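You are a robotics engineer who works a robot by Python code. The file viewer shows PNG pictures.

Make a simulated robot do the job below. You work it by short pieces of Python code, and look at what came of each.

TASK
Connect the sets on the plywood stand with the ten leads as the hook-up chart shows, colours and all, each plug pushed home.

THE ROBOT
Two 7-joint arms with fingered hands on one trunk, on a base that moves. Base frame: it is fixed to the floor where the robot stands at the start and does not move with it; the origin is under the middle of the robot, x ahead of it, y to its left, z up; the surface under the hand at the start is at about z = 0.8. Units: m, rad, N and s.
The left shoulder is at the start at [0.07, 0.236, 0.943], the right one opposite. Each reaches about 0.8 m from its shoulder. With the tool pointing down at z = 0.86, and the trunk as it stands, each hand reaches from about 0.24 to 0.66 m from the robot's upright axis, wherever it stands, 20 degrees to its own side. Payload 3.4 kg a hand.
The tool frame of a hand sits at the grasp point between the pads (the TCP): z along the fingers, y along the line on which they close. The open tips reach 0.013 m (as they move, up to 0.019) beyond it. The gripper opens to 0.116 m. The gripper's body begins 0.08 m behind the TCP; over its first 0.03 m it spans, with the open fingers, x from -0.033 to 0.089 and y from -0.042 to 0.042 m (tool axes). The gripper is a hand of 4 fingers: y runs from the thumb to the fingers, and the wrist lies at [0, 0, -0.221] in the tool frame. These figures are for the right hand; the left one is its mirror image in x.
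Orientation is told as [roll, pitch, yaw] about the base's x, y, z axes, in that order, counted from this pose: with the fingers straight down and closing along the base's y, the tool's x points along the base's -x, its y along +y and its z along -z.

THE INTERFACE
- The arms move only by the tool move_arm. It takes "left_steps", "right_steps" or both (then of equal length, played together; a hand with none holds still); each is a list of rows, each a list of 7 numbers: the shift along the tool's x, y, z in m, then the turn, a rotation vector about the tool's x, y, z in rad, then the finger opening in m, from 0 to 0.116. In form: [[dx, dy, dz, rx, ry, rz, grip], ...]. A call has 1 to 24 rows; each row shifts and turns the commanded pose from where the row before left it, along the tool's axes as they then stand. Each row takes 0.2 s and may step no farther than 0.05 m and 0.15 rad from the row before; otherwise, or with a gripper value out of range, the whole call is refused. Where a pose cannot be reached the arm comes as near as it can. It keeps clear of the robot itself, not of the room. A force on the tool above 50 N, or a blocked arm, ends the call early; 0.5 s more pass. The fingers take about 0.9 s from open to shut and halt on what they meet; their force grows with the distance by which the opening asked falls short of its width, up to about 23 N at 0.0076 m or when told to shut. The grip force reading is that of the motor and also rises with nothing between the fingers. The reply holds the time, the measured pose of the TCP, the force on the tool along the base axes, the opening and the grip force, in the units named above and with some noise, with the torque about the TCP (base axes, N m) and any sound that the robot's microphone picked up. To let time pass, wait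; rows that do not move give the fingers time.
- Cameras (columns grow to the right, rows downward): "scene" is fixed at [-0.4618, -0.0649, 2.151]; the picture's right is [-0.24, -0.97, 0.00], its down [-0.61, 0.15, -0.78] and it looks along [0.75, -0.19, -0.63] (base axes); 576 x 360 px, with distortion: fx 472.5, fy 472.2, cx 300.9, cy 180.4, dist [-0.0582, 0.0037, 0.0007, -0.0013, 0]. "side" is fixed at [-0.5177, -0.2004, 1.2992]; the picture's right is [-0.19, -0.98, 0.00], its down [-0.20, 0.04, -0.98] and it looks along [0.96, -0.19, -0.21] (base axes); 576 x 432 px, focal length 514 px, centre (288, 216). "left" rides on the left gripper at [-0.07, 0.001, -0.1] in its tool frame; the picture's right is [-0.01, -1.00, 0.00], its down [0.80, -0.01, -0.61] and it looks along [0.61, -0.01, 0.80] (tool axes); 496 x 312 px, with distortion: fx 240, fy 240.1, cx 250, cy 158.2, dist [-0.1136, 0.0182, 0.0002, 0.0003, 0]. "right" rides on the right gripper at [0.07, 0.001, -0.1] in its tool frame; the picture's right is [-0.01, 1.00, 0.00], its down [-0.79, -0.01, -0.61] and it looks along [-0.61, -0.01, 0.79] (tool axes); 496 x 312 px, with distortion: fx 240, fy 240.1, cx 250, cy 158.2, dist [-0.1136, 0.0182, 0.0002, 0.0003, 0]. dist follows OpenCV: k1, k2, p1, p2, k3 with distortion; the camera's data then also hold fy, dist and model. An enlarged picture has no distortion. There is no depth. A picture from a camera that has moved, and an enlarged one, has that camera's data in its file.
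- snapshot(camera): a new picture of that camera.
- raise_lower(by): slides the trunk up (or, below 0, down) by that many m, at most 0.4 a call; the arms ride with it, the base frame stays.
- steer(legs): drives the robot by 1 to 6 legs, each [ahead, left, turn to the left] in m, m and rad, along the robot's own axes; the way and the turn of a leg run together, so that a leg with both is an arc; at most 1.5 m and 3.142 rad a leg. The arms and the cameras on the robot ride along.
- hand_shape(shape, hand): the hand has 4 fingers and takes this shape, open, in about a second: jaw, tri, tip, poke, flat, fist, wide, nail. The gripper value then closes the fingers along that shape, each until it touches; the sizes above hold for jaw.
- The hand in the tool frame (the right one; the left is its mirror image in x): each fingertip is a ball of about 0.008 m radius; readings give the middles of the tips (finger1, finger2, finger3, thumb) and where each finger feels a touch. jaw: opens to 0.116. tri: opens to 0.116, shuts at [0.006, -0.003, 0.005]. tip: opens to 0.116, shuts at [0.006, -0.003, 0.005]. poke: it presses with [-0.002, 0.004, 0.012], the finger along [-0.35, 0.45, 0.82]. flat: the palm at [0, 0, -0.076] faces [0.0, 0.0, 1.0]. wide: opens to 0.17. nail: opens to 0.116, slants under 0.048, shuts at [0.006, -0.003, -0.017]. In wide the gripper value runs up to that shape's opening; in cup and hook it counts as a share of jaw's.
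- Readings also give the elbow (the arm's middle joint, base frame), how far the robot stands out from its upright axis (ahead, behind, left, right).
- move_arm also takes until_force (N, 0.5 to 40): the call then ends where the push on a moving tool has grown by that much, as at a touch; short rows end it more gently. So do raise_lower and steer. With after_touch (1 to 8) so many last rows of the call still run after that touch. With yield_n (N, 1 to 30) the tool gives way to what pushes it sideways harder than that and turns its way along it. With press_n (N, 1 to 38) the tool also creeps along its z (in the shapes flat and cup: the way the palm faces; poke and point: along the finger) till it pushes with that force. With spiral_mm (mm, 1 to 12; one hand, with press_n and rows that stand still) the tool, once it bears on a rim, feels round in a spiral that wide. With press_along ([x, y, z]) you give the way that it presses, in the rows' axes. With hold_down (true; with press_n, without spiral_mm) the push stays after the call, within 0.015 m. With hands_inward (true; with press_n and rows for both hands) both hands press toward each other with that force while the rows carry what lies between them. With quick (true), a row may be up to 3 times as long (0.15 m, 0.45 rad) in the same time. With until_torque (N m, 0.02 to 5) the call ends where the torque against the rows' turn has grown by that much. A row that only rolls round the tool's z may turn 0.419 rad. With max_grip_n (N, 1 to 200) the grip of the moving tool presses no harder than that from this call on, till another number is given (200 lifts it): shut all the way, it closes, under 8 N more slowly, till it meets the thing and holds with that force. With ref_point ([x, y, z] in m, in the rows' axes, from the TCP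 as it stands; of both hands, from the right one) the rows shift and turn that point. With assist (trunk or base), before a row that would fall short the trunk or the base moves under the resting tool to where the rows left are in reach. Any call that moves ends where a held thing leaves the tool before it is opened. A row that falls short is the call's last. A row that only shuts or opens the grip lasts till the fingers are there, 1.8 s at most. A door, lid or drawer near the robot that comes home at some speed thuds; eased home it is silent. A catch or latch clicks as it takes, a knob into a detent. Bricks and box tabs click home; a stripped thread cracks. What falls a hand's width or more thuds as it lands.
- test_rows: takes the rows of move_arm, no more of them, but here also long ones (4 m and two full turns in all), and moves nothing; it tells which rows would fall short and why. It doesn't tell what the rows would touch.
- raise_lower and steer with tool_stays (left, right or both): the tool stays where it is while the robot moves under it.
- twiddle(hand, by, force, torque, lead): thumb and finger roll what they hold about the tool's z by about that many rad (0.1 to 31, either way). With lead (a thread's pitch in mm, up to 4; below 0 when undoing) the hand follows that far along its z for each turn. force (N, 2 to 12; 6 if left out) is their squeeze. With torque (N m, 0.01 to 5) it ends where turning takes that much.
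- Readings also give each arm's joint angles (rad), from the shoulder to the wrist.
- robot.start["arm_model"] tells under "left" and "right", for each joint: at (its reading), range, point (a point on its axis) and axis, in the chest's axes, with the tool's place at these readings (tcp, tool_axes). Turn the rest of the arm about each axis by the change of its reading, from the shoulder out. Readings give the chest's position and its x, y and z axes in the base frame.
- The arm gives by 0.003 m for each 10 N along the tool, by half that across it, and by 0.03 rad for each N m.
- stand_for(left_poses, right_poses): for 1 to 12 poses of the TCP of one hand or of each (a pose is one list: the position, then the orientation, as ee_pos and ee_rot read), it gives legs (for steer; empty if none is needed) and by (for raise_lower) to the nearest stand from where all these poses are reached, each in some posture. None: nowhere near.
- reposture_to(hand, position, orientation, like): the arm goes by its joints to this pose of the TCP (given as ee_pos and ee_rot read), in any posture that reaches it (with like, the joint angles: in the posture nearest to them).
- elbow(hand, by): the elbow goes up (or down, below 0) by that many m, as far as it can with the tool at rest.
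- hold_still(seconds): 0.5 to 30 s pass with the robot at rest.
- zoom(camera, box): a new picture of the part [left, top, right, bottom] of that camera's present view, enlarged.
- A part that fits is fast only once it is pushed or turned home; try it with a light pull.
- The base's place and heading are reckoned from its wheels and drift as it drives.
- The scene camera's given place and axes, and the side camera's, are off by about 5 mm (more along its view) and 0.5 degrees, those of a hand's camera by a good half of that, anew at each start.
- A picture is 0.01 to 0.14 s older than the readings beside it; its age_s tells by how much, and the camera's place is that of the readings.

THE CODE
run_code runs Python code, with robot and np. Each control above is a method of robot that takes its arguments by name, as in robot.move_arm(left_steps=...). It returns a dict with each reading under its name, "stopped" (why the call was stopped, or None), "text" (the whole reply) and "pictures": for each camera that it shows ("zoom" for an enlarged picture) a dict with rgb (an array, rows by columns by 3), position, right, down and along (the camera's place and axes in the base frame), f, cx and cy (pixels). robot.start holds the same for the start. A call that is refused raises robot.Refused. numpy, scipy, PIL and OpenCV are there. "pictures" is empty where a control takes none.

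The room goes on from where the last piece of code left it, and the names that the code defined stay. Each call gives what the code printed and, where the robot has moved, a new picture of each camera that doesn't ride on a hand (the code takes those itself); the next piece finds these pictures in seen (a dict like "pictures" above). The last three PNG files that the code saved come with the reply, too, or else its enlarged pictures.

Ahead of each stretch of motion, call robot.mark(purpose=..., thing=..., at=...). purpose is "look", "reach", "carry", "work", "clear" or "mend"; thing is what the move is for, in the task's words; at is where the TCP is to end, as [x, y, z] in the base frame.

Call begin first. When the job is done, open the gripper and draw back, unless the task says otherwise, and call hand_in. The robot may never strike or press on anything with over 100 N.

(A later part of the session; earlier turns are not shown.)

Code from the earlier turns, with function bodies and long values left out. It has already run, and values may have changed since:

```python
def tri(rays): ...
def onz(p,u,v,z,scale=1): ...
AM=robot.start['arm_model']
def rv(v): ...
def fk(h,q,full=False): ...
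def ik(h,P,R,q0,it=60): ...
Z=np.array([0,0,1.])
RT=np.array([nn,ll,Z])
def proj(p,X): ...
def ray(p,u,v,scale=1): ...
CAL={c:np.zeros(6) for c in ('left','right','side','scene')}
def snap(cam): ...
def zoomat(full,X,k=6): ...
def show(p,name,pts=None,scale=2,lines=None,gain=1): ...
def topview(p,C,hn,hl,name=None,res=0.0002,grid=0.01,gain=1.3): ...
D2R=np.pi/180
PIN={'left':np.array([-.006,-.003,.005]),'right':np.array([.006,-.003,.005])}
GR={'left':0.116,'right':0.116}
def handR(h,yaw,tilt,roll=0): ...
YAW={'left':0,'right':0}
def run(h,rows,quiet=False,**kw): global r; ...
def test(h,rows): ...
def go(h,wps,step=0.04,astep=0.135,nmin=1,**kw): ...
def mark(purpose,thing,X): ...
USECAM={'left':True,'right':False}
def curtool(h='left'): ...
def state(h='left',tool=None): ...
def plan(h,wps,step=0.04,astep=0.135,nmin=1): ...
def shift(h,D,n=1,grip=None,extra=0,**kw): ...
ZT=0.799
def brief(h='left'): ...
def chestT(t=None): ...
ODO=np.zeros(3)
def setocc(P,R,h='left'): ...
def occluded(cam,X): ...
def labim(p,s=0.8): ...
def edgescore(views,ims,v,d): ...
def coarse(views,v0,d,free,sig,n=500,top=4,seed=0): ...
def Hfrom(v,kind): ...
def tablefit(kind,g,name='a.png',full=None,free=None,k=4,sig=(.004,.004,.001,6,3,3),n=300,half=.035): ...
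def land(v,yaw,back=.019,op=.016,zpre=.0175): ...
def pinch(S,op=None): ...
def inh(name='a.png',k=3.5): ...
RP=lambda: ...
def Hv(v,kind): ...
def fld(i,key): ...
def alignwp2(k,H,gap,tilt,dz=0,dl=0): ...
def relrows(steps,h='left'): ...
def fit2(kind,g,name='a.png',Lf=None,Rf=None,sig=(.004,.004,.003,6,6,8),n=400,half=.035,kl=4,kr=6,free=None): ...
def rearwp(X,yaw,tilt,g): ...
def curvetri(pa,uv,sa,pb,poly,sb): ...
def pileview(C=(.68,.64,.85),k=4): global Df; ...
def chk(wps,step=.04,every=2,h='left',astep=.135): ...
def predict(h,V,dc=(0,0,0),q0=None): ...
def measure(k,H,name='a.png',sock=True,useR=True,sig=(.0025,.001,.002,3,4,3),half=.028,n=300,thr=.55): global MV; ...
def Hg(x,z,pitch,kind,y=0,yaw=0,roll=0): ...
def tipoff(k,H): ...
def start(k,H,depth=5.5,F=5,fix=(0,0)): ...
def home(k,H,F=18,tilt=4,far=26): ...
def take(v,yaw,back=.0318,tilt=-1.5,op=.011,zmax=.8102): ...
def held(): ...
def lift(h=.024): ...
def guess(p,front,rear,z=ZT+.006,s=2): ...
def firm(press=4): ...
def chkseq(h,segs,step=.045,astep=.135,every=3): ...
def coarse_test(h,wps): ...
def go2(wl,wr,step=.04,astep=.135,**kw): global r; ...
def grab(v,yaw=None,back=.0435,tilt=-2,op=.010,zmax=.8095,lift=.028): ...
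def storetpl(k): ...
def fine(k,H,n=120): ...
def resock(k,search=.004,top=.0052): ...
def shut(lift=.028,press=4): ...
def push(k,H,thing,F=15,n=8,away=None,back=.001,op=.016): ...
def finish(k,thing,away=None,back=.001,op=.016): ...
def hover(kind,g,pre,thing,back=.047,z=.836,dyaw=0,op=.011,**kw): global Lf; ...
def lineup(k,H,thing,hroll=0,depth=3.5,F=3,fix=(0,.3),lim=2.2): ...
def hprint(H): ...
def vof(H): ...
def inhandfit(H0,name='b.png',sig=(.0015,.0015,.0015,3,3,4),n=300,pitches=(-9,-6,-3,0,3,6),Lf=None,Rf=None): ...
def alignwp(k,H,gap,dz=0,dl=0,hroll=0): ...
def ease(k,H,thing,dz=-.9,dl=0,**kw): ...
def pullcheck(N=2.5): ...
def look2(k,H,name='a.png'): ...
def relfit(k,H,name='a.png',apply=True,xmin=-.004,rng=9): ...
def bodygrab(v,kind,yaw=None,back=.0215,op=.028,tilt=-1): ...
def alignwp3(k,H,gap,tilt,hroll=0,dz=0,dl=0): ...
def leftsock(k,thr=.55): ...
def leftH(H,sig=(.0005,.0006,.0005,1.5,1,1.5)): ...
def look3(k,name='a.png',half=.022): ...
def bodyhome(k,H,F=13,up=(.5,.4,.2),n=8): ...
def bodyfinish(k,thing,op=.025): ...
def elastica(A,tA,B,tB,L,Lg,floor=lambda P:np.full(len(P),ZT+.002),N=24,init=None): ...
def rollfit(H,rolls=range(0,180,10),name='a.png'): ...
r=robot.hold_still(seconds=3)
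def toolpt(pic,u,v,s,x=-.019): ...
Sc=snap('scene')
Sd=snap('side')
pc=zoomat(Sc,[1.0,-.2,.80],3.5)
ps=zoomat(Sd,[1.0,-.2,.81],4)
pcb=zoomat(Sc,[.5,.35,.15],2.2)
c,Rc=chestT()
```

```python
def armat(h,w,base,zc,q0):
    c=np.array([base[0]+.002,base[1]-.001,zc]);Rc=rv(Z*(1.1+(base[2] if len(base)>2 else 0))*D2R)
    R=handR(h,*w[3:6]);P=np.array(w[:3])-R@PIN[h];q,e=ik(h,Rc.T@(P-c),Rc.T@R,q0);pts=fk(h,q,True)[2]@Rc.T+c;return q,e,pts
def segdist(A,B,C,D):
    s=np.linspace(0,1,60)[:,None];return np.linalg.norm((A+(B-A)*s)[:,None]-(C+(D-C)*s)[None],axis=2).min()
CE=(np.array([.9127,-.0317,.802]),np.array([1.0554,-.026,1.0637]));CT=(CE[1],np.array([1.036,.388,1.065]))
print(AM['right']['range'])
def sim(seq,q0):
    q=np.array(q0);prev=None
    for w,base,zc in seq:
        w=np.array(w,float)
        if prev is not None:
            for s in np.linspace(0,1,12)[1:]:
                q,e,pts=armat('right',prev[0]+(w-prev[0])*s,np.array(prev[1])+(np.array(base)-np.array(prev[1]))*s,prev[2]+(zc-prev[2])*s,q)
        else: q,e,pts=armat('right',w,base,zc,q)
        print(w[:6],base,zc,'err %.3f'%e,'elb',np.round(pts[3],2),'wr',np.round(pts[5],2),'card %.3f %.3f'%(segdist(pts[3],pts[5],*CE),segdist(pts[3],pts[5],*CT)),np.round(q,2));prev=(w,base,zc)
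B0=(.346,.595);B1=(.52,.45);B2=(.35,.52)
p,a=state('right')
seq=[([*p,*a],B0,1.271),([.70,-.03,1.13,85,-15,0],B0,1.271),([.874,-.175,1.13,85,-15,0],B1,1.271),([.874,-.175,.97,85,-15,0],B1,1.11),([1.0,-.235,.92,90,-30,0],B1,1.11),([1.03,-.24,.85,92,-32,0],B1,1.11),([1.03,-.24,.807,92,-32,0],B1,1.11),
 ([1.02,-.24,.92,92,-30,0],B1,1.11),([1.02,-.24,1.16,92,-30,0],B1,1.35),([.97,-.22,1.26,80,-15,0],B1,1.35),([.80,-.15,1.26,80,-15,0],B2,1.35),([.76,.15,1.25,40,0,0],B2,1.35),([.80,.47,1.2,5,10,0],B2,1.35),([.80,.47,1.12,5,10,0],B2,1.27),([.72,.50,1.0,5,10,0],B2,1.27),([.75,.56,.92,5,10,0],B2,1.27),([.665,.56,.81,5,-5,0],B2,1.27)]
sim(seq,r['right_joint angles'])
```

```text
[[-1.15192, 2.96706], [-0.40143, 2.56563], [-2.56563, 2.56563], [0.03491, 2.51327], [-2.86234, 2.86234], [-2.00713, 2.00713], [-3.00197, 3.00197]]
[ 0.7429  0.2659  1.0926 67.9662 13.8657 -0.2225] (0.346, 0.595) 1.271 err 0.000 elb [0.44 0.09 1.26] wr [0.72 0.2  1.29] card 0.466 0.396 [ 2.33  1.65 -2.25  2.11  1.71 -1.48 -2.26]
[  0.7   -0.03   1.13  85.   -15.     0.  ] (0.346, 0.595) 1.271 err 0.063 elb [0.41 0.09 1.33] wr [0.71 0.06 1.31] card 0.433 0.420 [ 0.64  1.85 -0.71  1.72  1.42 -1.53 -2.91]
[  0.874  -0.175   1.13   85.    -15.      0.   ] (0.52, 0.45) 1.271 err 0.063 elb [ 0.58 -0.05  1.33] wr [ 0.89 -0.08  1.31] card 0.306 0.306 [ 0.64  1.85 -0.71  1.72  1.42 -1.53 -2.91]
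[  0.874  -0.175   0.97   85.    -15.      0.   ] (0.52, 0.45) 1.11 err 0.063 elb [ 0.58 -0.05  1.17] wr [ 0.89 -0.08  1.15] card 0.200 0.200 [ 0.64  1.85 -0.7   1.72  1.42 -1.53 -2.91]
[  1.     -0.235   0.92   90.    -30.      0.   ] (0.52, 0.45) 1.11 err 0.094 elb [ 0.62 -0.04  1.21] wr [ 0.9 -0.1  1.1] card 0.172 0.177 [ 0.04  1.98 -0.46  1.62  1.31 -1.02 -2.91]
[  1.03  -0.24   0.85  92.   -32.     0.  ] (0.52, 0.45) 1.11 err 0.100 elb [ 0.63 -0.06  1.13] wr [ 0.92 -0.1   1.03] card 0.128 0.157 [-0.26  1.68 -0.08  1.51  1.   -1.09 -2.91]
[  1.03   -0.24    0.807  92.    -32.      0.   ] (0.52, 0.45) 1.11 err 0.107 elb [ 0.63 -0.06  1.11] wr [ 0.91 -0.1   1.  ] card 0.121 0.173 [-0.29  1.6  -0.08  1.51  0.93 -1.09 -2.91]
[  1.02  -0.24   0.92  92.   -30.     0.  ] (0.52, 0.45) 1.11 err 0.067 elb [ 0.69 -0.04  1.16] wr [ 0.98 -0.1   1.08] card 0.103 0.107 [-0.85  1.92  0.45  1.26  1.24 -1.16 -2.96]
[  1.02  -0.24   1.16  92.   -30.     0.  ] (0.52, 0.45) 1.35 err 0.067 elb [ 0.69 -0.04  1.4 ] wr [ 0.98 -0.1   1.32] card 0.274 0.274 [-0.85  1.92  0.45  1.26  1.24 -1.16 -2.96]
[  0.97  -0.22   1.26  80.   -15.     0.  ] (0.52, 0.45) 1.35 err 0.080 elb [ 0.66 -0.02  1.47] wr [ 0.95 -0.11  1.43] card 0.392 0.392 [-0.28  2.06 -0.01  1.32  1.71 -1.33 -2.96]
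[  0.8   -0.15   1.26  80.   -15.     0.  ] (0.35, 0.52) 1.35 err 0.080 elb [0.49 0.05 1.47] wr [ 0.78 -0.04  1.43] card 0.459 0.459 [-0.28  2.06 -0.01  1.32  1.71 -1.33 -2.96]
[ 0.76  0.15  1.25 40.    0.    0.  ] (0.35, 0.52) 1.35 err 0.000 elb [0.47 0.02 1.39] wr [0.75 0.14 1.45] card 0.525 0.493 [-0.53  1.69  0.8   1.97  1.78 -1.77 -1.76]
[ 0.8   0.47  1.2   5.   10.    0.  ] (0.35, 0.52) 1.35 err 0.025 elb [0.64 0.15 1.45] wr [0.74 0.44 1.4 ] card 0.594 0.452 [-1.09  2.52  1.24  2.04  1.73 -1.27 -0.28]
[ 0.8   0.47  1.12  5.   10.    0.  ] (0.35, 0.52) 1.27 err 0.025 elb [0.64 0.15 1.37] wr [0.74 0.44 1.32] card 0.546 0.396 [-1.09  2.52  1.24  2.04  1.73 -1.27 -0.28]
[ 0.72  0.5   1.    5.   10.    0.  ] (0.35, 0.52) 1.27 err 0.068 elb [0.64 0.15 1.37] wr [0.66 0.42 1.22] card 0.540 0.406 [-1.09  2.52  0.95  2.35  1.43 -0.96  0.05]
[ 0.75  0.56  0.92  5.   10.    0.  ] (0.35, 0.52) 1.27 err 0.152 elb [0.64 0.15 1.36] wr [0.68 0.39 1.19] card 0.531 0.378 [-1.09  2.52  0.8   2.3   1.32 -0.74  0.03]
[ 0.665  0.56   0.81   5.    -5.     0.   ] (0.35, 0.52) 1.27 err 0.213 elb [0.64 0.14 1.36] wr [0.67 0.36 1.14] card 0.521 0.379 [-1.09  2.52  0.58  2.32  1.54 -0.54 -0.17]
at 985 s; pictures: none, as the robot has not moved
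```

```python
PIN['right']=np.array([.019,0,-.017])
p,a=state('right');print(p,a)
seq=[([*p,*a],B0,1.271),([.72,.10,1.12,-10,18,0],B0,1.271),([.70,-.04,1.12,-85,25,0],B0,1.271),([.874,-.185,.96,-85,25,0],B1,1.11),([1.0,-.235,.92,-88,30,0],B1,1.11),([1.03,-.24,.85,-88,32,0],B1,1.11),([1.03,-.24,.807,-88,32,0],B1,1.11),
 ([1.02,-.24,.92,-88,30,0],B1,1.11),([1.02,-.24,1.16,-88,30,0],B1,1.35),([.97,-.22,1.26,-95,22,0],B1,1.35),([.80,-.15,1.26,-95,22,0],B2,1.35),([.76,.15,1.25,-130,10,0],B2,1.35),([.80,.47,1.2,-170,0,0],B2,1.35),([.80,.47,1.12,-170,0,0],B2,1.27),([.72,.50,1.0,-175,0,0],B2,1.27),([.75,.56,.92,-175,0,0],B2,1.27),([.665,.56,.81,-175,8,0],B2,1.27)]
sim(seq,r['right_joint angles'])
def eq(w,b,zc): return [w[0]-(b[0]-B0[0]),w[1]-(b[1]-B0[1]),w[2]+1.271-zc,*w[3:6],.012]
coarse_test('right',[eq(*s) for s in seq[1:]])
```

```text
[0.7291 0.2317 1.0835] [67.9662 13.8657 -0.2225]
[ 0.7291  0.2317  1.0835 67.9662 13.8657 -0.2225] (0.346, 0.595) 1.271 err 0.000 elb [0.44 0.09 1.26] wr [0.72 0.2  1.29] card 0.466 0.396 [ 2.33  1.65 -2.25  2.11  1.71 -1.48 -2.26]
[  0.72   0.1    1.12 -10.    18.     0.  ] (0.346, 0.595) 1.271 err 0.000 elb [0.39 0.09 1.22] wr [0.68 0.11 1.32] card 0.478 0.453 [ 2.37  1.9  -2.05  1.99  1.37 -1.63 -1.26]
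[  0.7   -0.04   1.12 -85.    25.     0.  ] (0.346, 0.595) 1.271 err 0.000 elb [0.41 0.09 1.23] wr [0.69 0.03 1.31] card 0.443 0.437 [ 2.35  1.81 -2.07  1.66  0.99 -1.75 -0.29]
[  0.874  -0.185   0.96  -85.     25.      0.   ] (0.52, 0.45) 1.11 err 0.000 elb [ 0.58 -0.06  1.07] wr [ 0.87 -0.12  1.15] card 0.226 0.226 [ 2.36  1.81 -2.07  1.66  0.99 -1.75 -0.29]
[  1.     -0.235   0.92  -88.     30.      0.   ] (0.52, 0.45) 1.11 err 0.000 elb [ 0.72 -0.03  1.15] wr [ 1.   -0.15  1.11] card 0.143 0.143 [ 2.    1.17 -2.31  0.91  1.39 -1.25 -0.24]
[  1.03  -0.24   0.85 -88.    32.     0.  ] (0.52, 0.45) 1.11 err 0.000 elb [0.77 0.01 1.1 ] wr [ 1.03 -0.15  1.03] card 0.109 0.121 [ 1.64  0.96 -2.26  0.57  1.58 -1.06 -0.28]
[  1.03   -0.24    0.807 -88.     32.      0.   ] (0.52, 0.45) 1.11 err 0.000 elb [0.79 0.02 1.07] wr [ 1.03 -0.15  0.99] card 0.093 0.129 [ 1.45  0.87 -2.21  0.39  1.68 -0.99 -0.33]
[  1.02  -0.24   0.92 -88.    30.     0.  ] (0.52, 0.45) 1.11 err 0.000 elb [ 0.75 -0.01  1.14] wr [ 1.02 -0.15  1.11] card 0.139 0.139 [ 1.88  1.05 -2.28  0.7   1.51 -1.22 -0.32]
[  1.02  -0.24   1.16 -88.    30.     0.  ] (0.52, 0.45) 1.35 err 0.000 elb [ 0.75 -0.01  1.38] wr [ 1.02 -0.15  1.35] card 0.313 0.313 [ 1.88  1.05 -2.28  0.7   1.51 -1.22 -0.32]
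[  0.97  -0.22   1.26 -95.    22.     0.  ] (0.52, 0.45) 1.35 err 0.000 elb [ 0.7  -0.03  1.41] wr [ 0.98 -0.16  1.46] card 0.421 0.421 [ 2.26  1.19 -2.27  0.89  1.41 -1.58 -0.3 ]
[  0.8   -0.15   1.26 -95.    22.     0.  ] (0.35, 0.52) 1.35 err 0.000 elb [0.53 0.04 1.41] wr [ 0.81 -0.09  1.46] card 0.470 0.470 [ 2.26  1.19 -2.27  0.89  1.41 -1.58 -0.3 ]
[   0.76    0.15    1.25 -130.     10.      0.  ] (0.35, 0.52) 1.35 err 0.000 elb [0.5  0.03 1.41] wr [0.77 0.16 1.45] card 0.519 0.478 [ 2.4   1.32 -2.18  1.9   1.76 -1.87  1.25]
[   0.8     0.47    1.2  -170.      0.      0.  ] (0.35, 0.52) 1.35 err 0.000 elb [0.65 0.2  1.48] wr [0.78 0.47 1.4 ] card 0.618 0.432 [ 2.14  0.42 -2.04  1.8   2.05 -1.28  2.6 ]
[   0.8     0.47    1.12 -170.      0.      0.  ] (0.35, 0.52) 1.27 err 0.000 elb [0.65 0.2  1.4 ] wr [0.78 0.47 1.32] card 0.570 0.372 [ 2.14  0.42 -2.04  1.8   2.05 -1.28  2.6 ]
[   0.72    0.5     1.   -175.      0.      0.  ] (0.35, 0.52) 1.27 err 0.000 elb [0.66 0.28 1.42] wr [0.7 0.5 1.2] card 0.609 0.379 [ 2.2   0.1  -2.34  2.02  2.02 -0.76  2.97]
[   0.75    0.56    0.92 -175.      0.      0.  ] (0.35, 0.52) 1.27 err 0.000 elb [0.68 0.35 1.34] wr [0.73 0.56 1.12] card 0.599 0.354 [ 1.92 -0.15 -2.39  1.64  2.01 -0.73  2.94]
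[   0.665    0.56     0.81  -175.       8.       0.   ] (0.35, 0.52) 1.27 err 0.007 elb [0.68 0.38 1.26] wr [0.68 0.56 1.01] card 0.590 0.372 [ 1.63 -0.29 -2.53  1.53  2.01 -0.61  2.97]
every row is in reach
right fingertips at the last pose, as now bent (base frame): [[0.863, -0.135, 0.79], [0.836, -0.108, 0.794], [0.929, -0.014, 0.795], [0.955, -0.04, 0.789]]
at 985 s; pictures: scene, side
```

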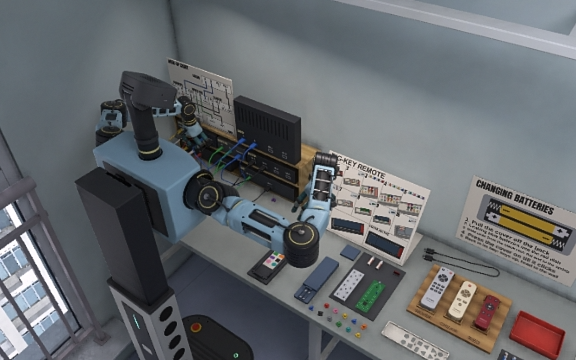

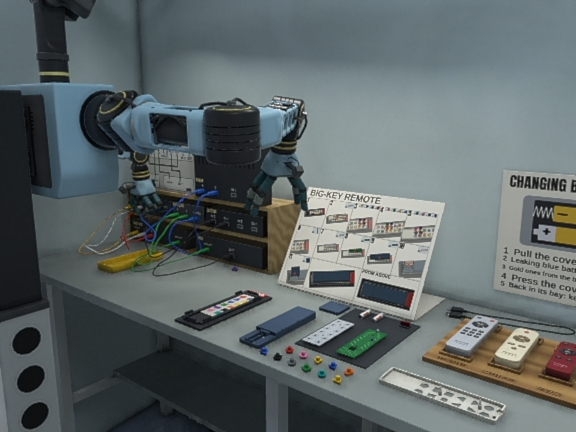

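```python
WL=[[0.893,0.987,0.958,0,5,0,.023],[0.84,0.99,1.0,0,4,0,.024],[0.72,1.0,1.10,0,5,0,.026],[0.61,1.02,1.165,0,8,0,.028]]
chk(WL,every=2)
X=Sc;print('railing',[np.round(onz(Sc,*q,z,2.2),2).tolist() for q in[(60,410)] for z in(1.0,1.1,1.2)])
WR=[[.725,.13,1.11,5,17,0,.06],[.70,-.04,1.12,-85,25,0,.014]]
chk(WR,h='right',every=3)
```

```text
11 every row is in reach
left fingertips at the last pose, as now bent (base frame): [[1.136, 0.218, 1.161], [1.16, 0.189, 1.166], [1.189, 0.214, 1.166], [1.164, 0.242, 1.161]]
[[ 0.89  0.99  0.96  0.57  1.05  1.23  0.    1.29  1.03 -1.52  1.36  1.44 -1.27 -1.24]
 [ 0.84  0.99  1.    0.52  1.08  1.25  0.    1.34  1.25 -1.49  1.68  1.45 -1.38 -1.15]
 [ 0.78  0.99  1.05  0.46  1.1   1.27  0.    1.4   1.47 -1.45  1.95  1.51 -1.47 -1.11]
 [ 0.72  1.    1.1   0.4   1.11  1.28  0.    1.47  1.7  -1.38  2.16  1.6  -1.57 -1.12]
 [ 0.66  1.01  1.14  0.33  1.09  1.28  0.    1.55  1.95 -1.3   2.33  1.71 -1.65 -1.19]
 [ 0.61  1.02  1.16  0.28  1.07  1.27  0.    1.63  2.16 -1.23  2.42  1.81 -1.72 -1.31]]
railing [[0.25, 1.23, 1.0], [0.21, 1.09, 1.1], [0.17, 0.95, 1.2]]
21 every row is in reach
right fingertips at the last pose, as now bent (base frame): [[0.465, -0.611, 1.1], [0.44, -0.636, 1.115], [0.346, -0.543, 1.116], [0.37, -0.519, 1.099]]
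[[ 0.73  0.23  1.09  0.43  0.09  1.25  0.    2.33  1.68 -2.24  2.11  1.7  -1.49 -2.21]
 [ 0.73  0.19  1.1   0.41  0.09  1.24  0.    2.36  1.77 -2.18  2.08  1.61 -1.54 -1.91]
 [ 0.73  0.15  1.11  0.4   0.09  1.22  0.    2.37  1.85 -2.12  2.05  1.51 -1.58 -1.61]
 [ 0.72  0.11  1.11  0.39  0.09  1.22  0.    2.37  1.89 -2.08  2.01  1.39 -1.6  -1.32]
 [ 0.72  0.07  1.12  0.39  0.09  1.21  0.    2.36  1.91 -2.05  1.96  1.26 -1.64 -1.02]
 [ 0.71  0.03  1.12  0.39  0.09  1.22  0.    2.36  1.9  -2.04  1.88  1.13 -1.68 -0.72]
 [ 0.7  -0.02  1.12  0.4   0.09  1.23  0.    2.36  1.86 -2.05  1.75  1.02 -1.73 -0.43]]
at 985 s; pictures: scene, side
```

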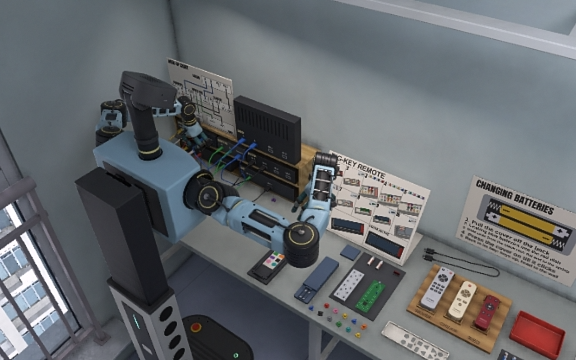

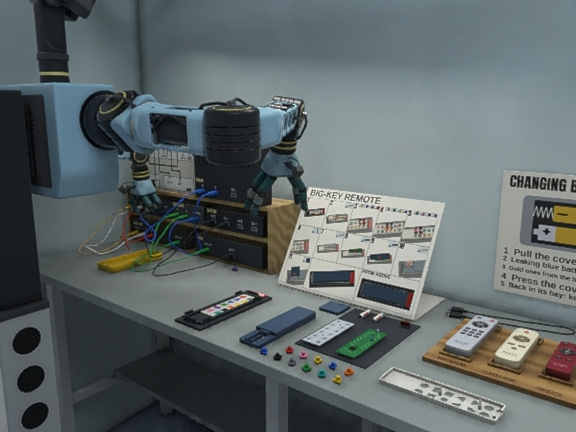

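```python
mark('reach','black lead',[1.03,-.24,.808])
r=robot.hand_shape(shape='nail',hand='right');GR['right']=0.116
WL[-1]=[0.62,1.02,1.165,0,5,0,.028]
go2(WL,WR,step=.045,astep=.14)
print(r['right_shape'],r['right_fingertips'],r['robot x, y, heading'],r['stands out'])
Sd=snap('side');pz=zoomat(Sd,[.85,.85,.93],3.5);show(pz,'c.png',scale=2,gain=1.3)
```

```text
t991.7 [0.6208 1.02   1.1649] [0.  4.7 0.1] F [ 0.5  0.5 -0.2] mean  gap 0.0278 gf 0.1 elb [0.3  1.08 1.28] stop:  ['stops so far: 1, the hardest at 65 N']
t991.7 [ 0.6998 -0.0423  1.1192] [-85.1  24.9   0.1] F [-0.2  0.3  0.4] mean  gap 0.0145 gf 0.0 elb [0.4  0.08 1.24] stop:  ['stops so far: 1, the hardest at 65 N']
nail [[0.0191, 0.0141, -0.0169], [-0.0191, 0.0153, -0.0174], [-0.0191, -0.0155, -0.0172], [0.0191, -0.0153, -0.0182]] [0.6767, 0.1246, -0.845] [0.413, 0.263, 0.552, 0.689]
at 992 s; pictures: scene, side, c.png
```

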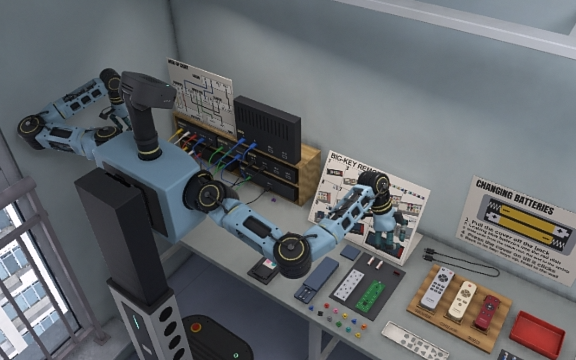

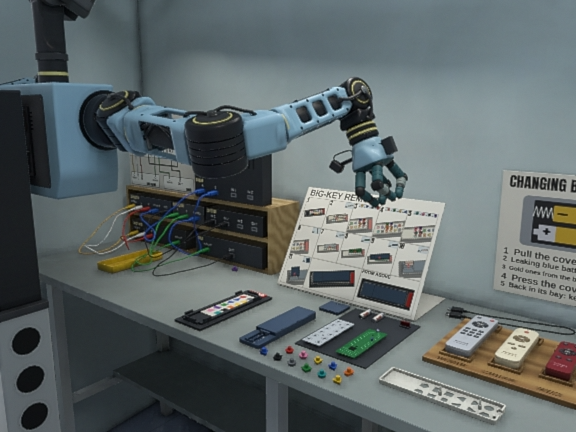

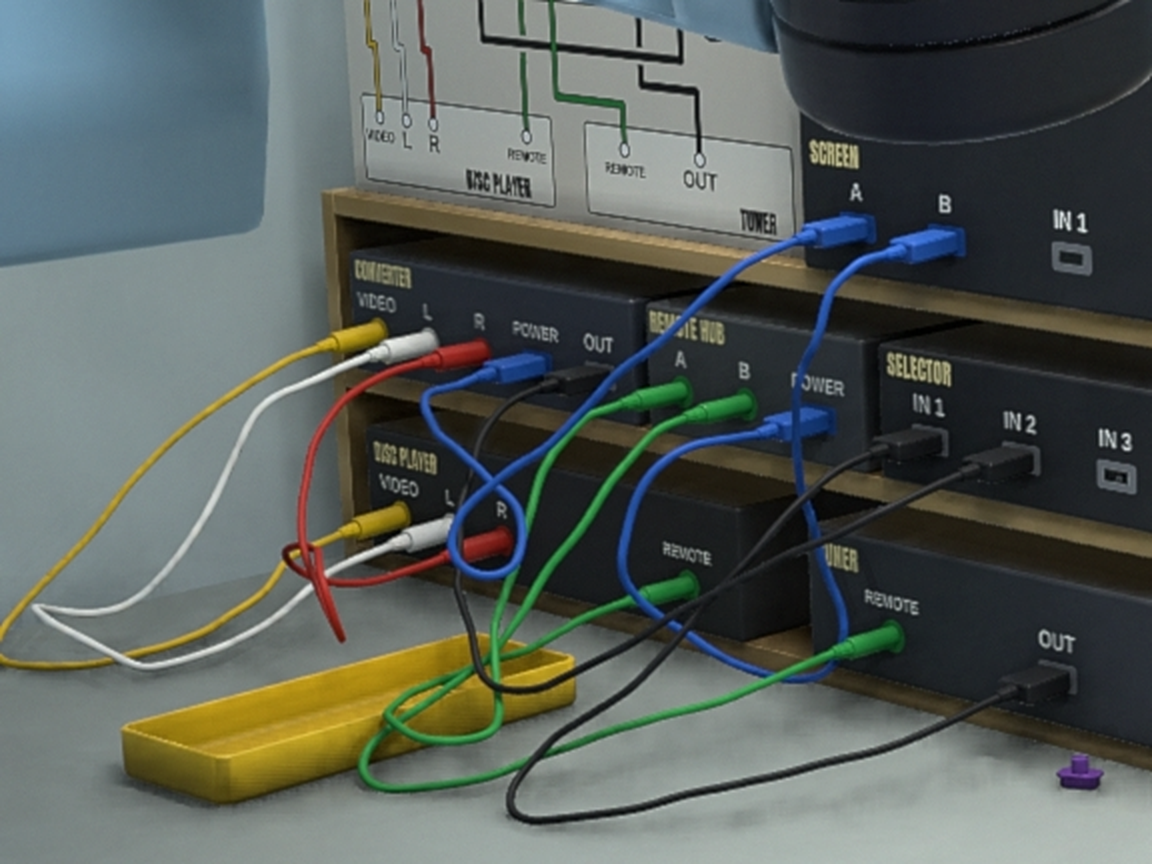

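```python
x,y,hd=r['robot x, y, heading'];fw=RT@np.array([np.cos(hd),np.sin(hd),0]);lf=np.cross(Z,fw);b=RT@np.array([x,y,0]);print(b,fw)
D=np.array([B1[0],B1[1],0])-b;leg=[float(D@fw),float(D@lf),0.];print(leg)
r=robot.steer(legs=[leg]);brief('left');brief('right');print(RT@np.array([*r['robot x, y, heading'][:2],0]),r['robot x, y, heading'])
if not r['stopped']:
    r=robot.raise_lower(by=-0.16);brief('left');brief('right')
Rf=snap('right');p,a=state('right');show(Rf,'a.png',scale=2)
Sd=snap('side');Sc=snap('scene');Pt,Rt=curtool('right');tips={str(i):Pt+Rt@np.array(t_) for i,t_ in enumerate(r['right_fingertips'])}
show(zoomat(Sd,p,4),'b.png',scale=2,gain=1.3,pts=tips);show(zoomat(Sc,p,4),'c.png',scale=2,gain=1.3,pts=tips)
```

```text
[0.3458 0.5949 0.    ] [0.9999 0.0172 0.    ]
[0.1717097025105557, -0.14785921272044994, 0.0]
t994.2 [0.7957 0.8749 1.1669] [0.  4.8 0.1] F [ 0.4 -0.2 -0.1] mean  gap 0.0278 gf 0.1 elb [0.47 0.94 1.28] stop:  ['stops so far: 1, the hardest at 65 N']
t994.2 [ 0.8722 -0.1855  1.1186] [-85.1  25.    0. ] F [ 0.7  0.2 -0.4] mean  gap 0.0145 gf 0.1 elb [ 0.58 -0.06  1.24] stop:  ['stops so far: 1, the hardest at 65 N']
[0.5205 0.45   0.    ] [0.6804, -0.1023, -0.841]
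t996.6 [0.7955 0.8768 1.0052] [ 0.1  4.8 -0. ] F [-0.5  0.5  0.9] mean  gap 0.0278 gf 0.1 elb [0.47 0.94 1.12] stop:  ['stops so far: 1, the hardest at 65 N']
t996.6 [ 0.8715 -0.1871  0.9589] [-85.1  24.9   0.1] F [-0.5 -0.7 -0.2] mean  gap 0.0145 gf 0.0 elb [ 0.58 -0.06  1.08] stop:  ['stops so far: 1, the hardest at 65 N']
at 997 s; pictures: scene, side, a.png, b.png, c.png
```

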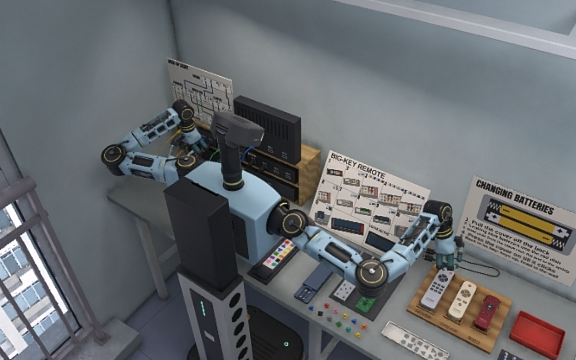

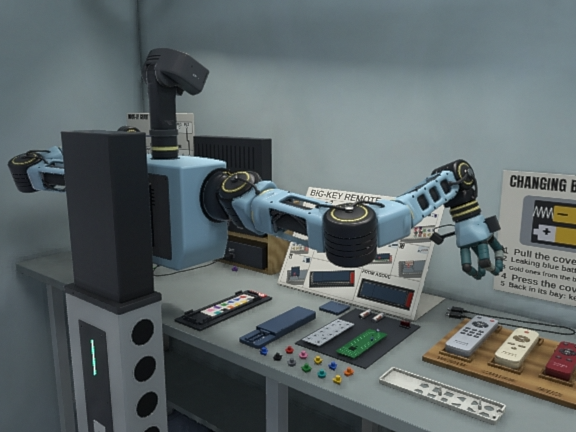

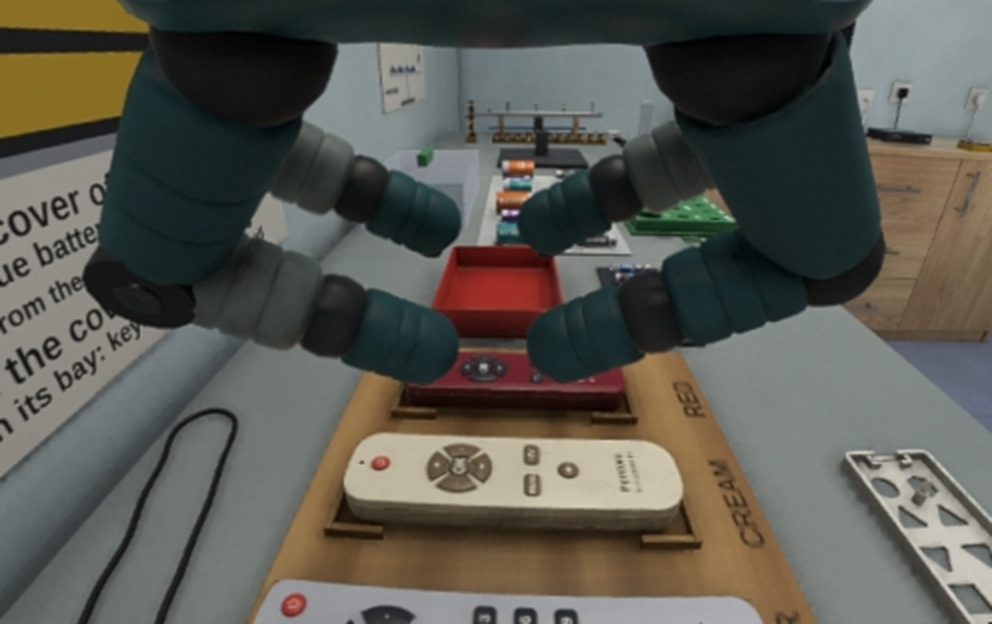

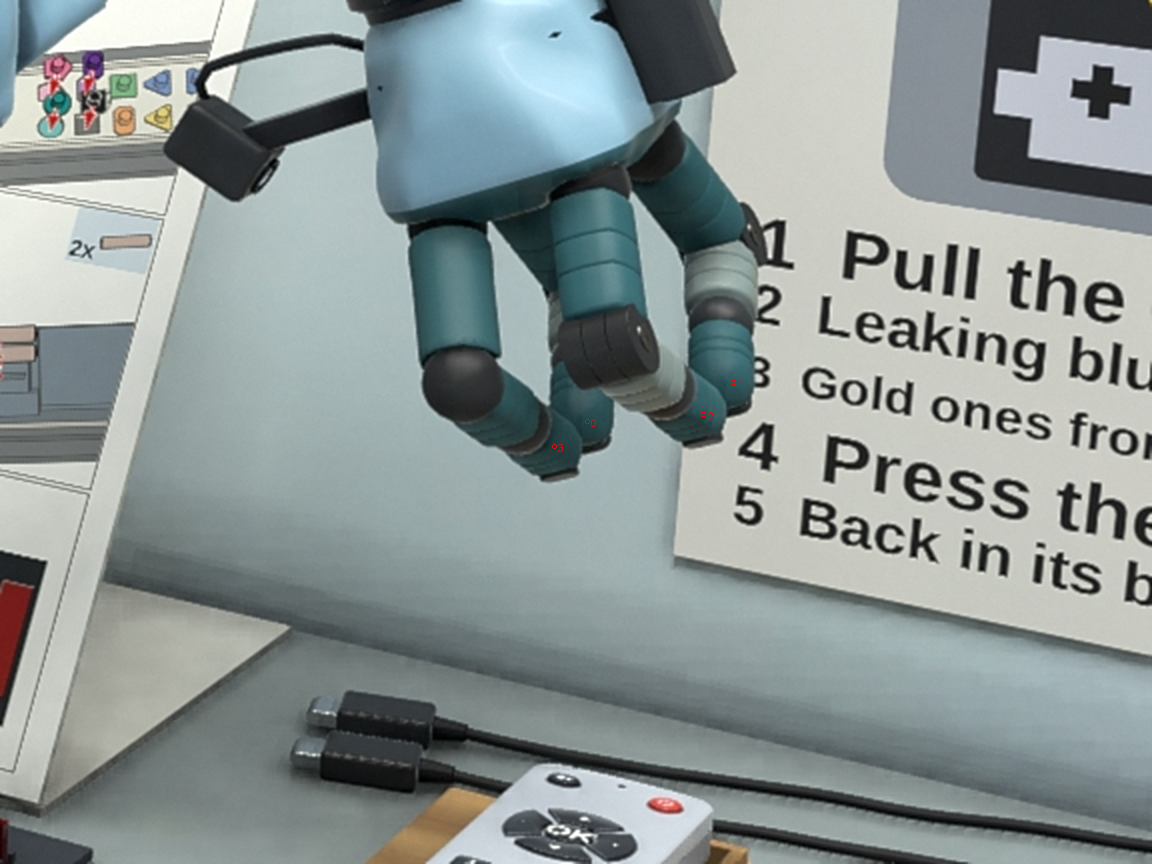

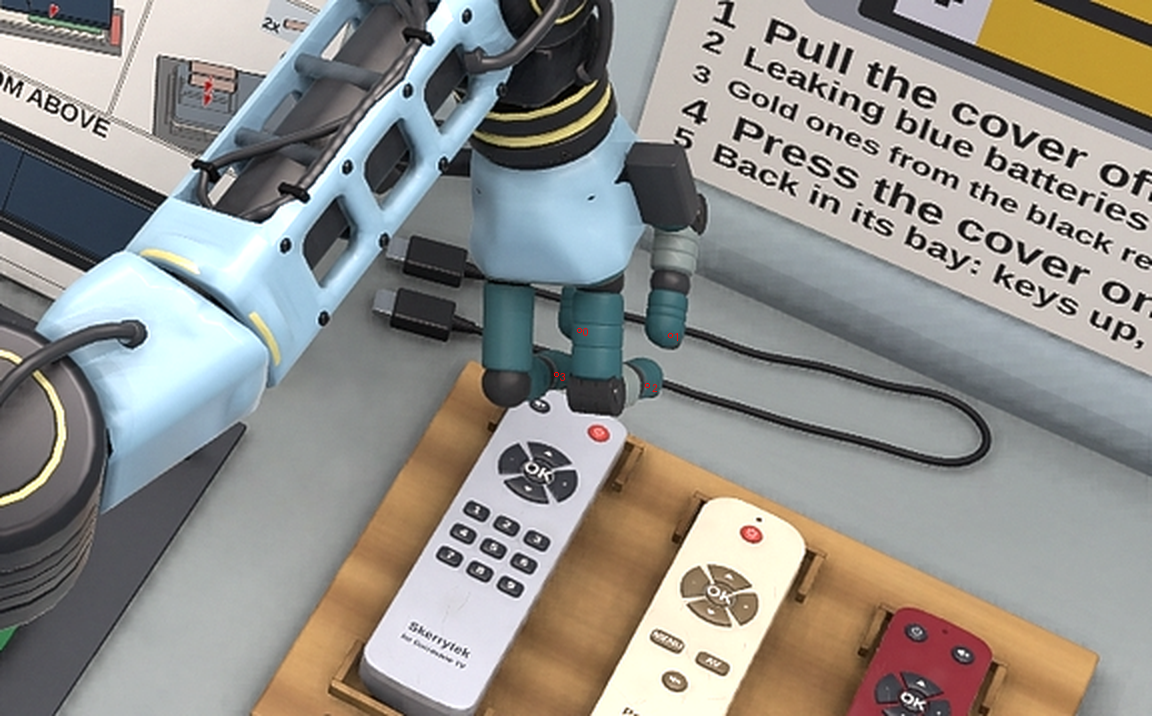

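```python
W=[[0.97,-.228,.925,-87,30,0,.012],[1.022,-.24,.875,-88,34,0,.011],[1.025,-.24,.845,-88,34,0,.011]]
rows,V=plan('right',W+[[1.030,-.24,.806,-88,34,0,.011]],step=.03);print(test('right',rows)[:200])
go('right',W,step=.03,max_grip_n=22);print(r['right_joint angles'])
Rf=snap('right');p,a=state('right');show(Rf,'a.png',scale=2,gain=1.2)
Sd=snap('side');Sc=snap('scene');Pt,Rt=curtool('right');tips={str(i):Pt+Rt@np.array(t_) for i,t_ in enumerate(r['right_fingertips'])}
show(zoomat(Sd,p+[0,.03,.05],3.2),'b.png',scale=2,gain=1.3,pts=tips)
topview(Rf,[1.03,-.25,ZT+.0022],.09,.08,'c.png',res=.0002,grid=.01)
```

```text
every row is in reach
right fingertips at the last pose, as now bent (base frame): [[0.499, -0.951, 0.806], [0.476, -0.972, 0.828], [0.455, -0.95, 0.827], [0.479, -0.928, 0.807]]
t999.0 [ 1.0281 -0.2408  0.844 ] [-88.1  34.3   0. ] F [ 0.9 -0.4  0.2] mean  gap 0.0119 gf 0.2 elb [ 0.76 -0.01  1.1 ] stop:  ['stops so far: 1, the hardest at 65 N']
[1.595, 1.037, -2.075, 0.689, 1.349, -1.096, -0.183]
at 999 s; pictures: scene, side, a.png, b.png, c.png
```

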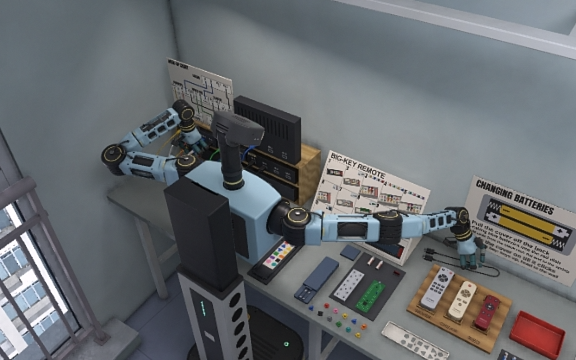

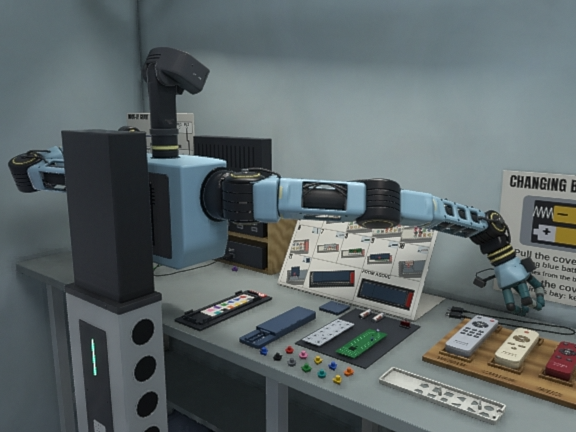

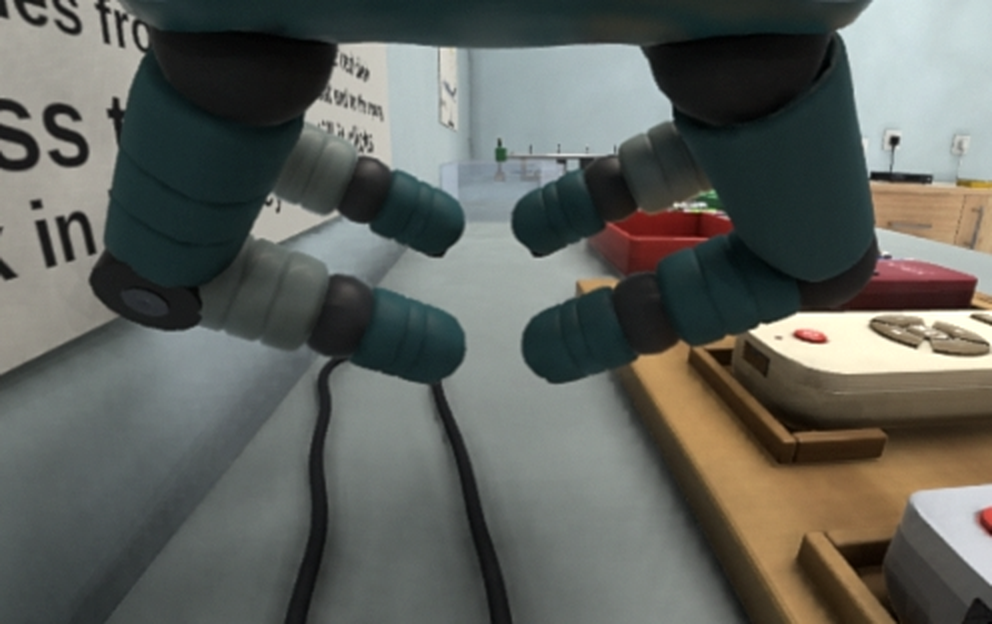

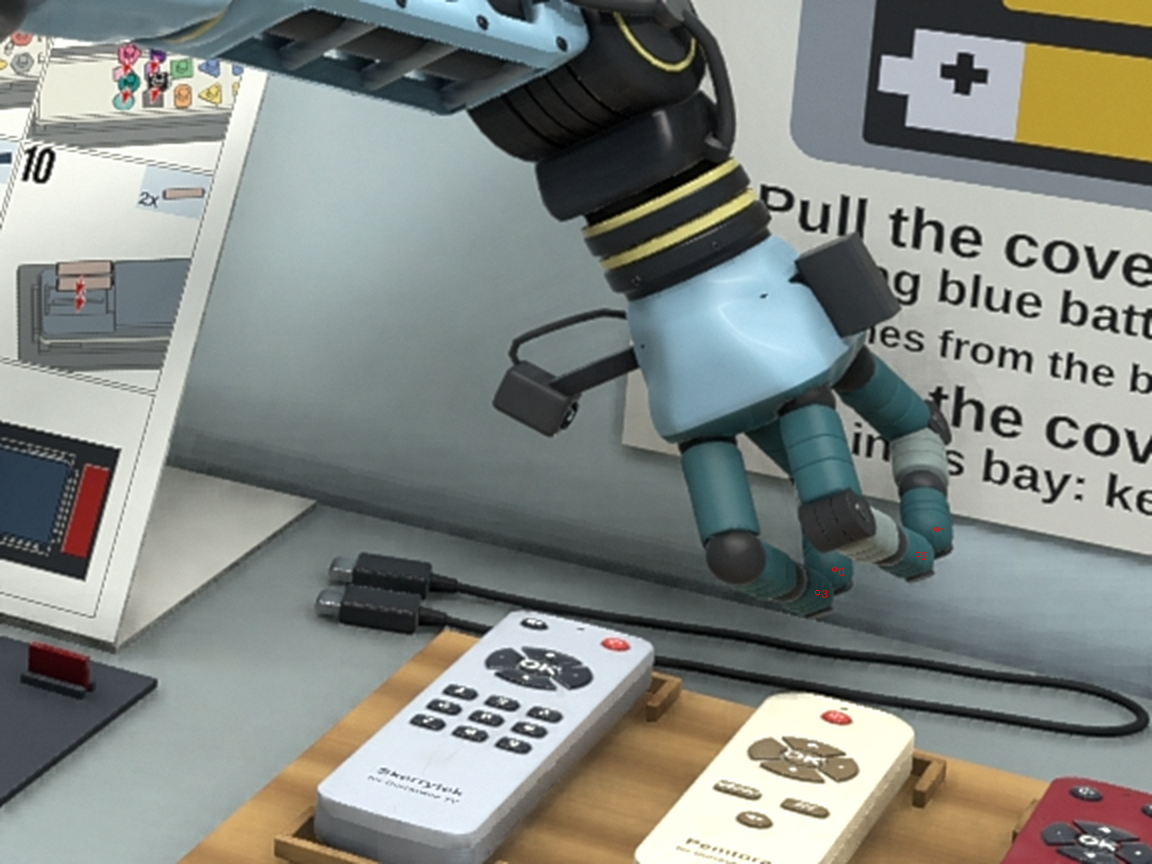

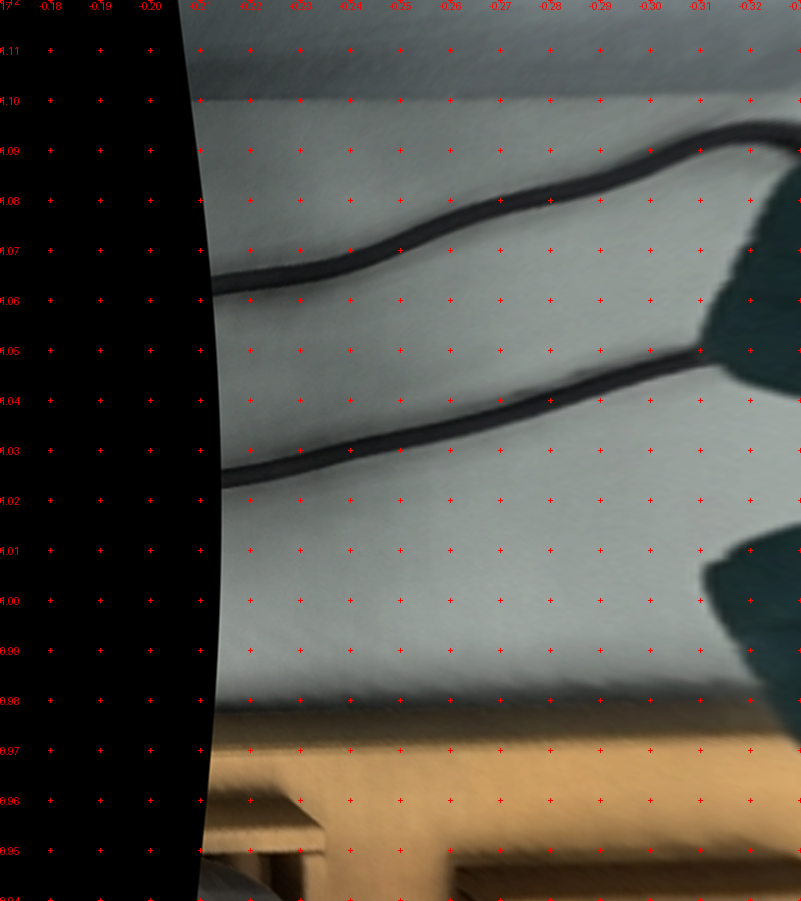

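```python
print('pinch in picture',proj(Rf,p)*2)
go('right',[[1.028,-.241,.820,-90,34,0,.0105]],step=.012,astep=.05)
R_=curtool('right')[1];p,a=state('right');D0=np.array([1.0285-p[0],-.241-p[1],0])
rows=[[*map(float,R_.T@(D0*(i==0)+Z*z)),0,0,0,.0105] for i,z in enumerate([-.003,-.003]+[-.002]*5)]
run('right',rows,until_force=3.5,max_grip_n=15);print(r['right_fingertips'],r.get('right_touch'),r['right_wrist_torque'])
Rf=snap('right');show(Rf,'a.png',scale=2,gain=1.3)
Sd=snap('side');p,a=state('right');show(zoomat(Sd,p+[0,.0,.02],5),'b.png',scale=2,gain=1.3)
```

```text
pinch in picture [483.3364 354.452 ]
t1000.2 [ 1.026  -0.241   0.8212] [-89.7  33.9  -0.5] F [-0.6 -0.5 -0.2] mean  gap 0.0115 gf 0.1 elb [0.77 0.01 1.09] stop:  ['stops so far: 1, the hardest at 65 N']
t1002.2 [ 1.0287 -0.2387  0.8092] [-89.7  33.7  -0.4] F [-0.1  1.3  1.1] mean  gap 0.0108 gf 0.0 elb [0.78 0.01 1.08] stop: stopped in row 7 (right hand): the force on the tool changed by as much as was asked; the  ['stops so far: 1, the hardest at 65 N']
[[0.0189, 0.0125, -0.0171], [-0.0188, 0.0125, -0.0171], [-0.0186, -0.0138, -0.0182], [0.0185, -0.0137, -0.0173]] [[0.0233, 0.0105, -0.008], None, None, [0.0234, -0.0111, -0.0082]] [0.07, 0.03, -0.01]
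at 1002 s; pictures: scene, side, a.png, b.png
```

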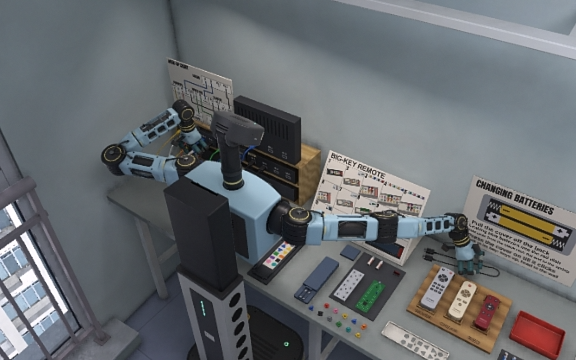

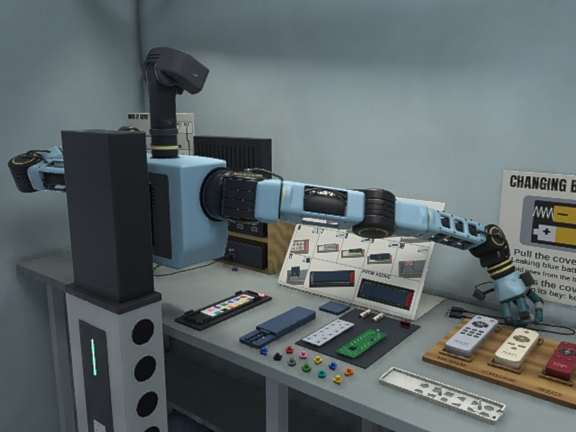

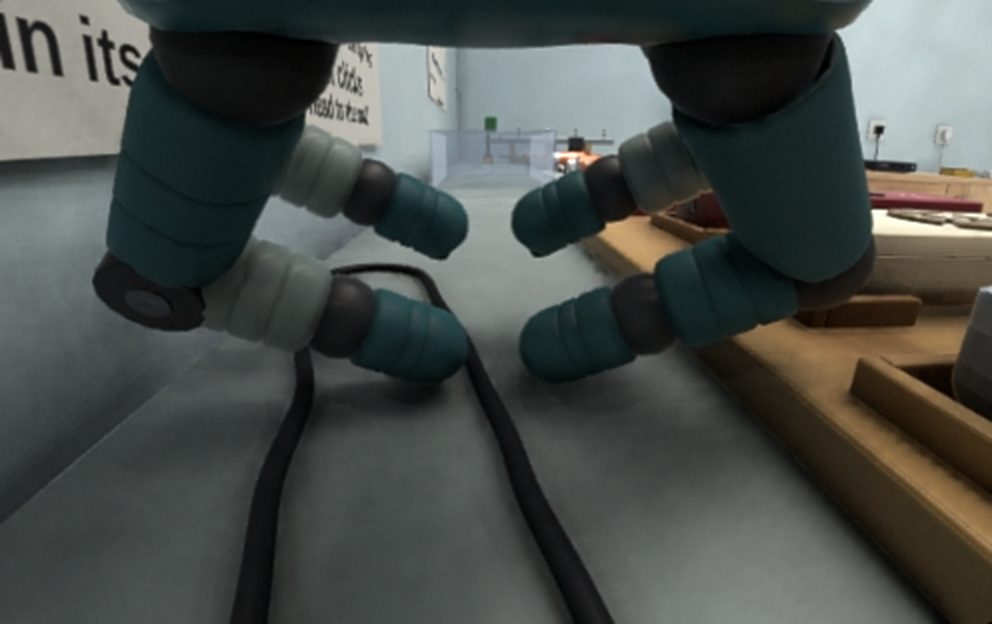

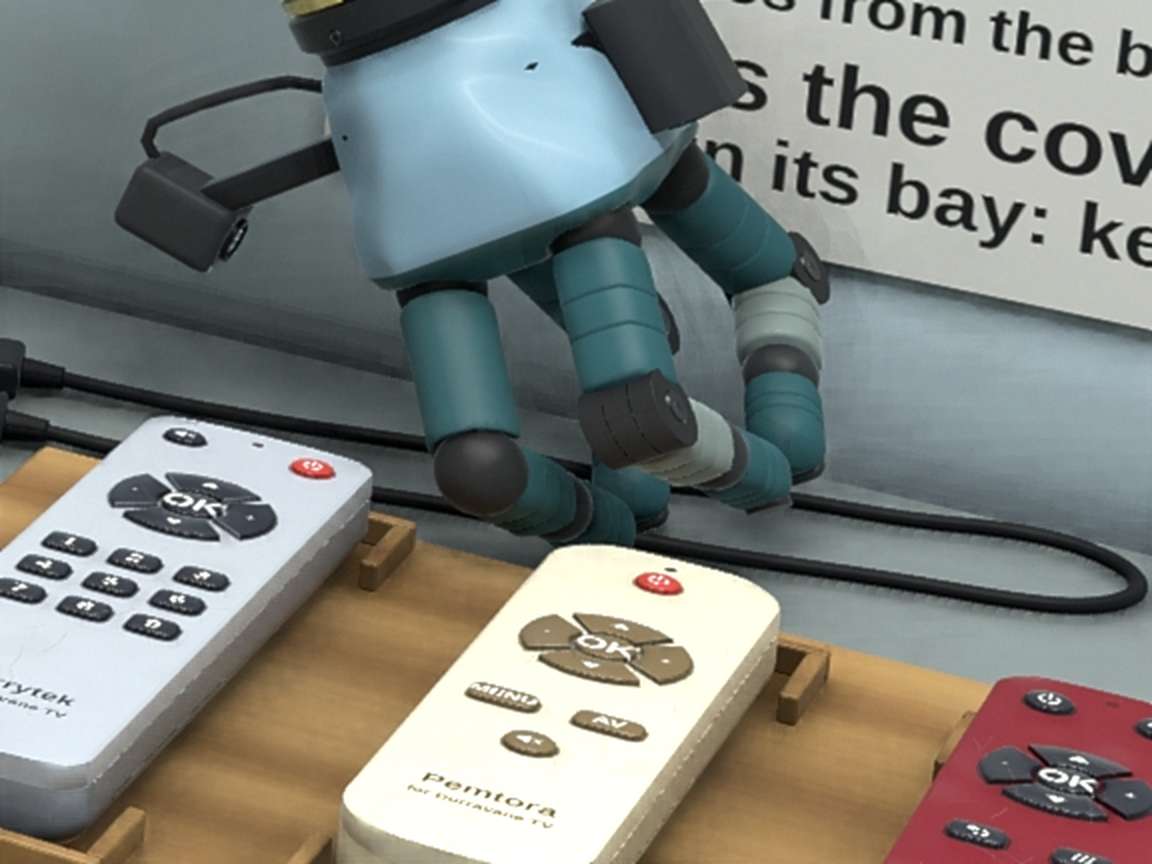

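```python
R_=curtool('right')[1]
run('right',[[0,0,0,0,0,0,0]]*4,press_n=3,press_along=[float(x) for x in R_.T@(-Z)],max_grip_n=20);print(r['right_fingertips'],r.get('right_touch'))
mark('carry','black lead',[0.68,.55,.81])
shift('right',[-.004,0,.04],n=5);print(r['right_fingertips'],r.get('right_touch'))
Rf=snap('right');show(Rf,'a.png',scale=2,gain=1.3)
Sd=snap('side');p,a=state('right');show(zoomat(Sd,p+[0,.02,.0],4),'b.png',scale=2,gain=1.3)
```

```text
t1003.8 [ 1.0289 -0.2385  0.8096] [-89.6  33.7  -0.3] F [ 0.4 -0.2  2.1] mean [-0.1  1.   4.4] gap 0.0 gf 19.6 elb [0.78 0.01 1.08] stop:  ['stops so far: 1, the hardest at 65 N']
[[0.0181, 0.0065, -0.0166], [-0.0194, 0.0053, -0.0158], [-0.0194, -0.0053, -0.0162], [0.0185, -0.0041, -0.0161]] None
t1005.2 [ 1.0247 -0.2399  0.8487] [-89.7  33.6  -0.4] F [-1.  -0.5  0.5] mean  gap 0.0 gf 8.9 elb [ 0.76 -0.    1.1 ] stop:  ['stops so far: 1, the hardest at 65 N']
[[0.018, 0.006, -0.0166], [-0.0194, 0.0053, -0.0158], [-0.0194, -0.0053, -0.0162], [0.0198, -0.0038, -0.0163]] None
at 1005 s; pictures: scene, side, a.png, b.png
```

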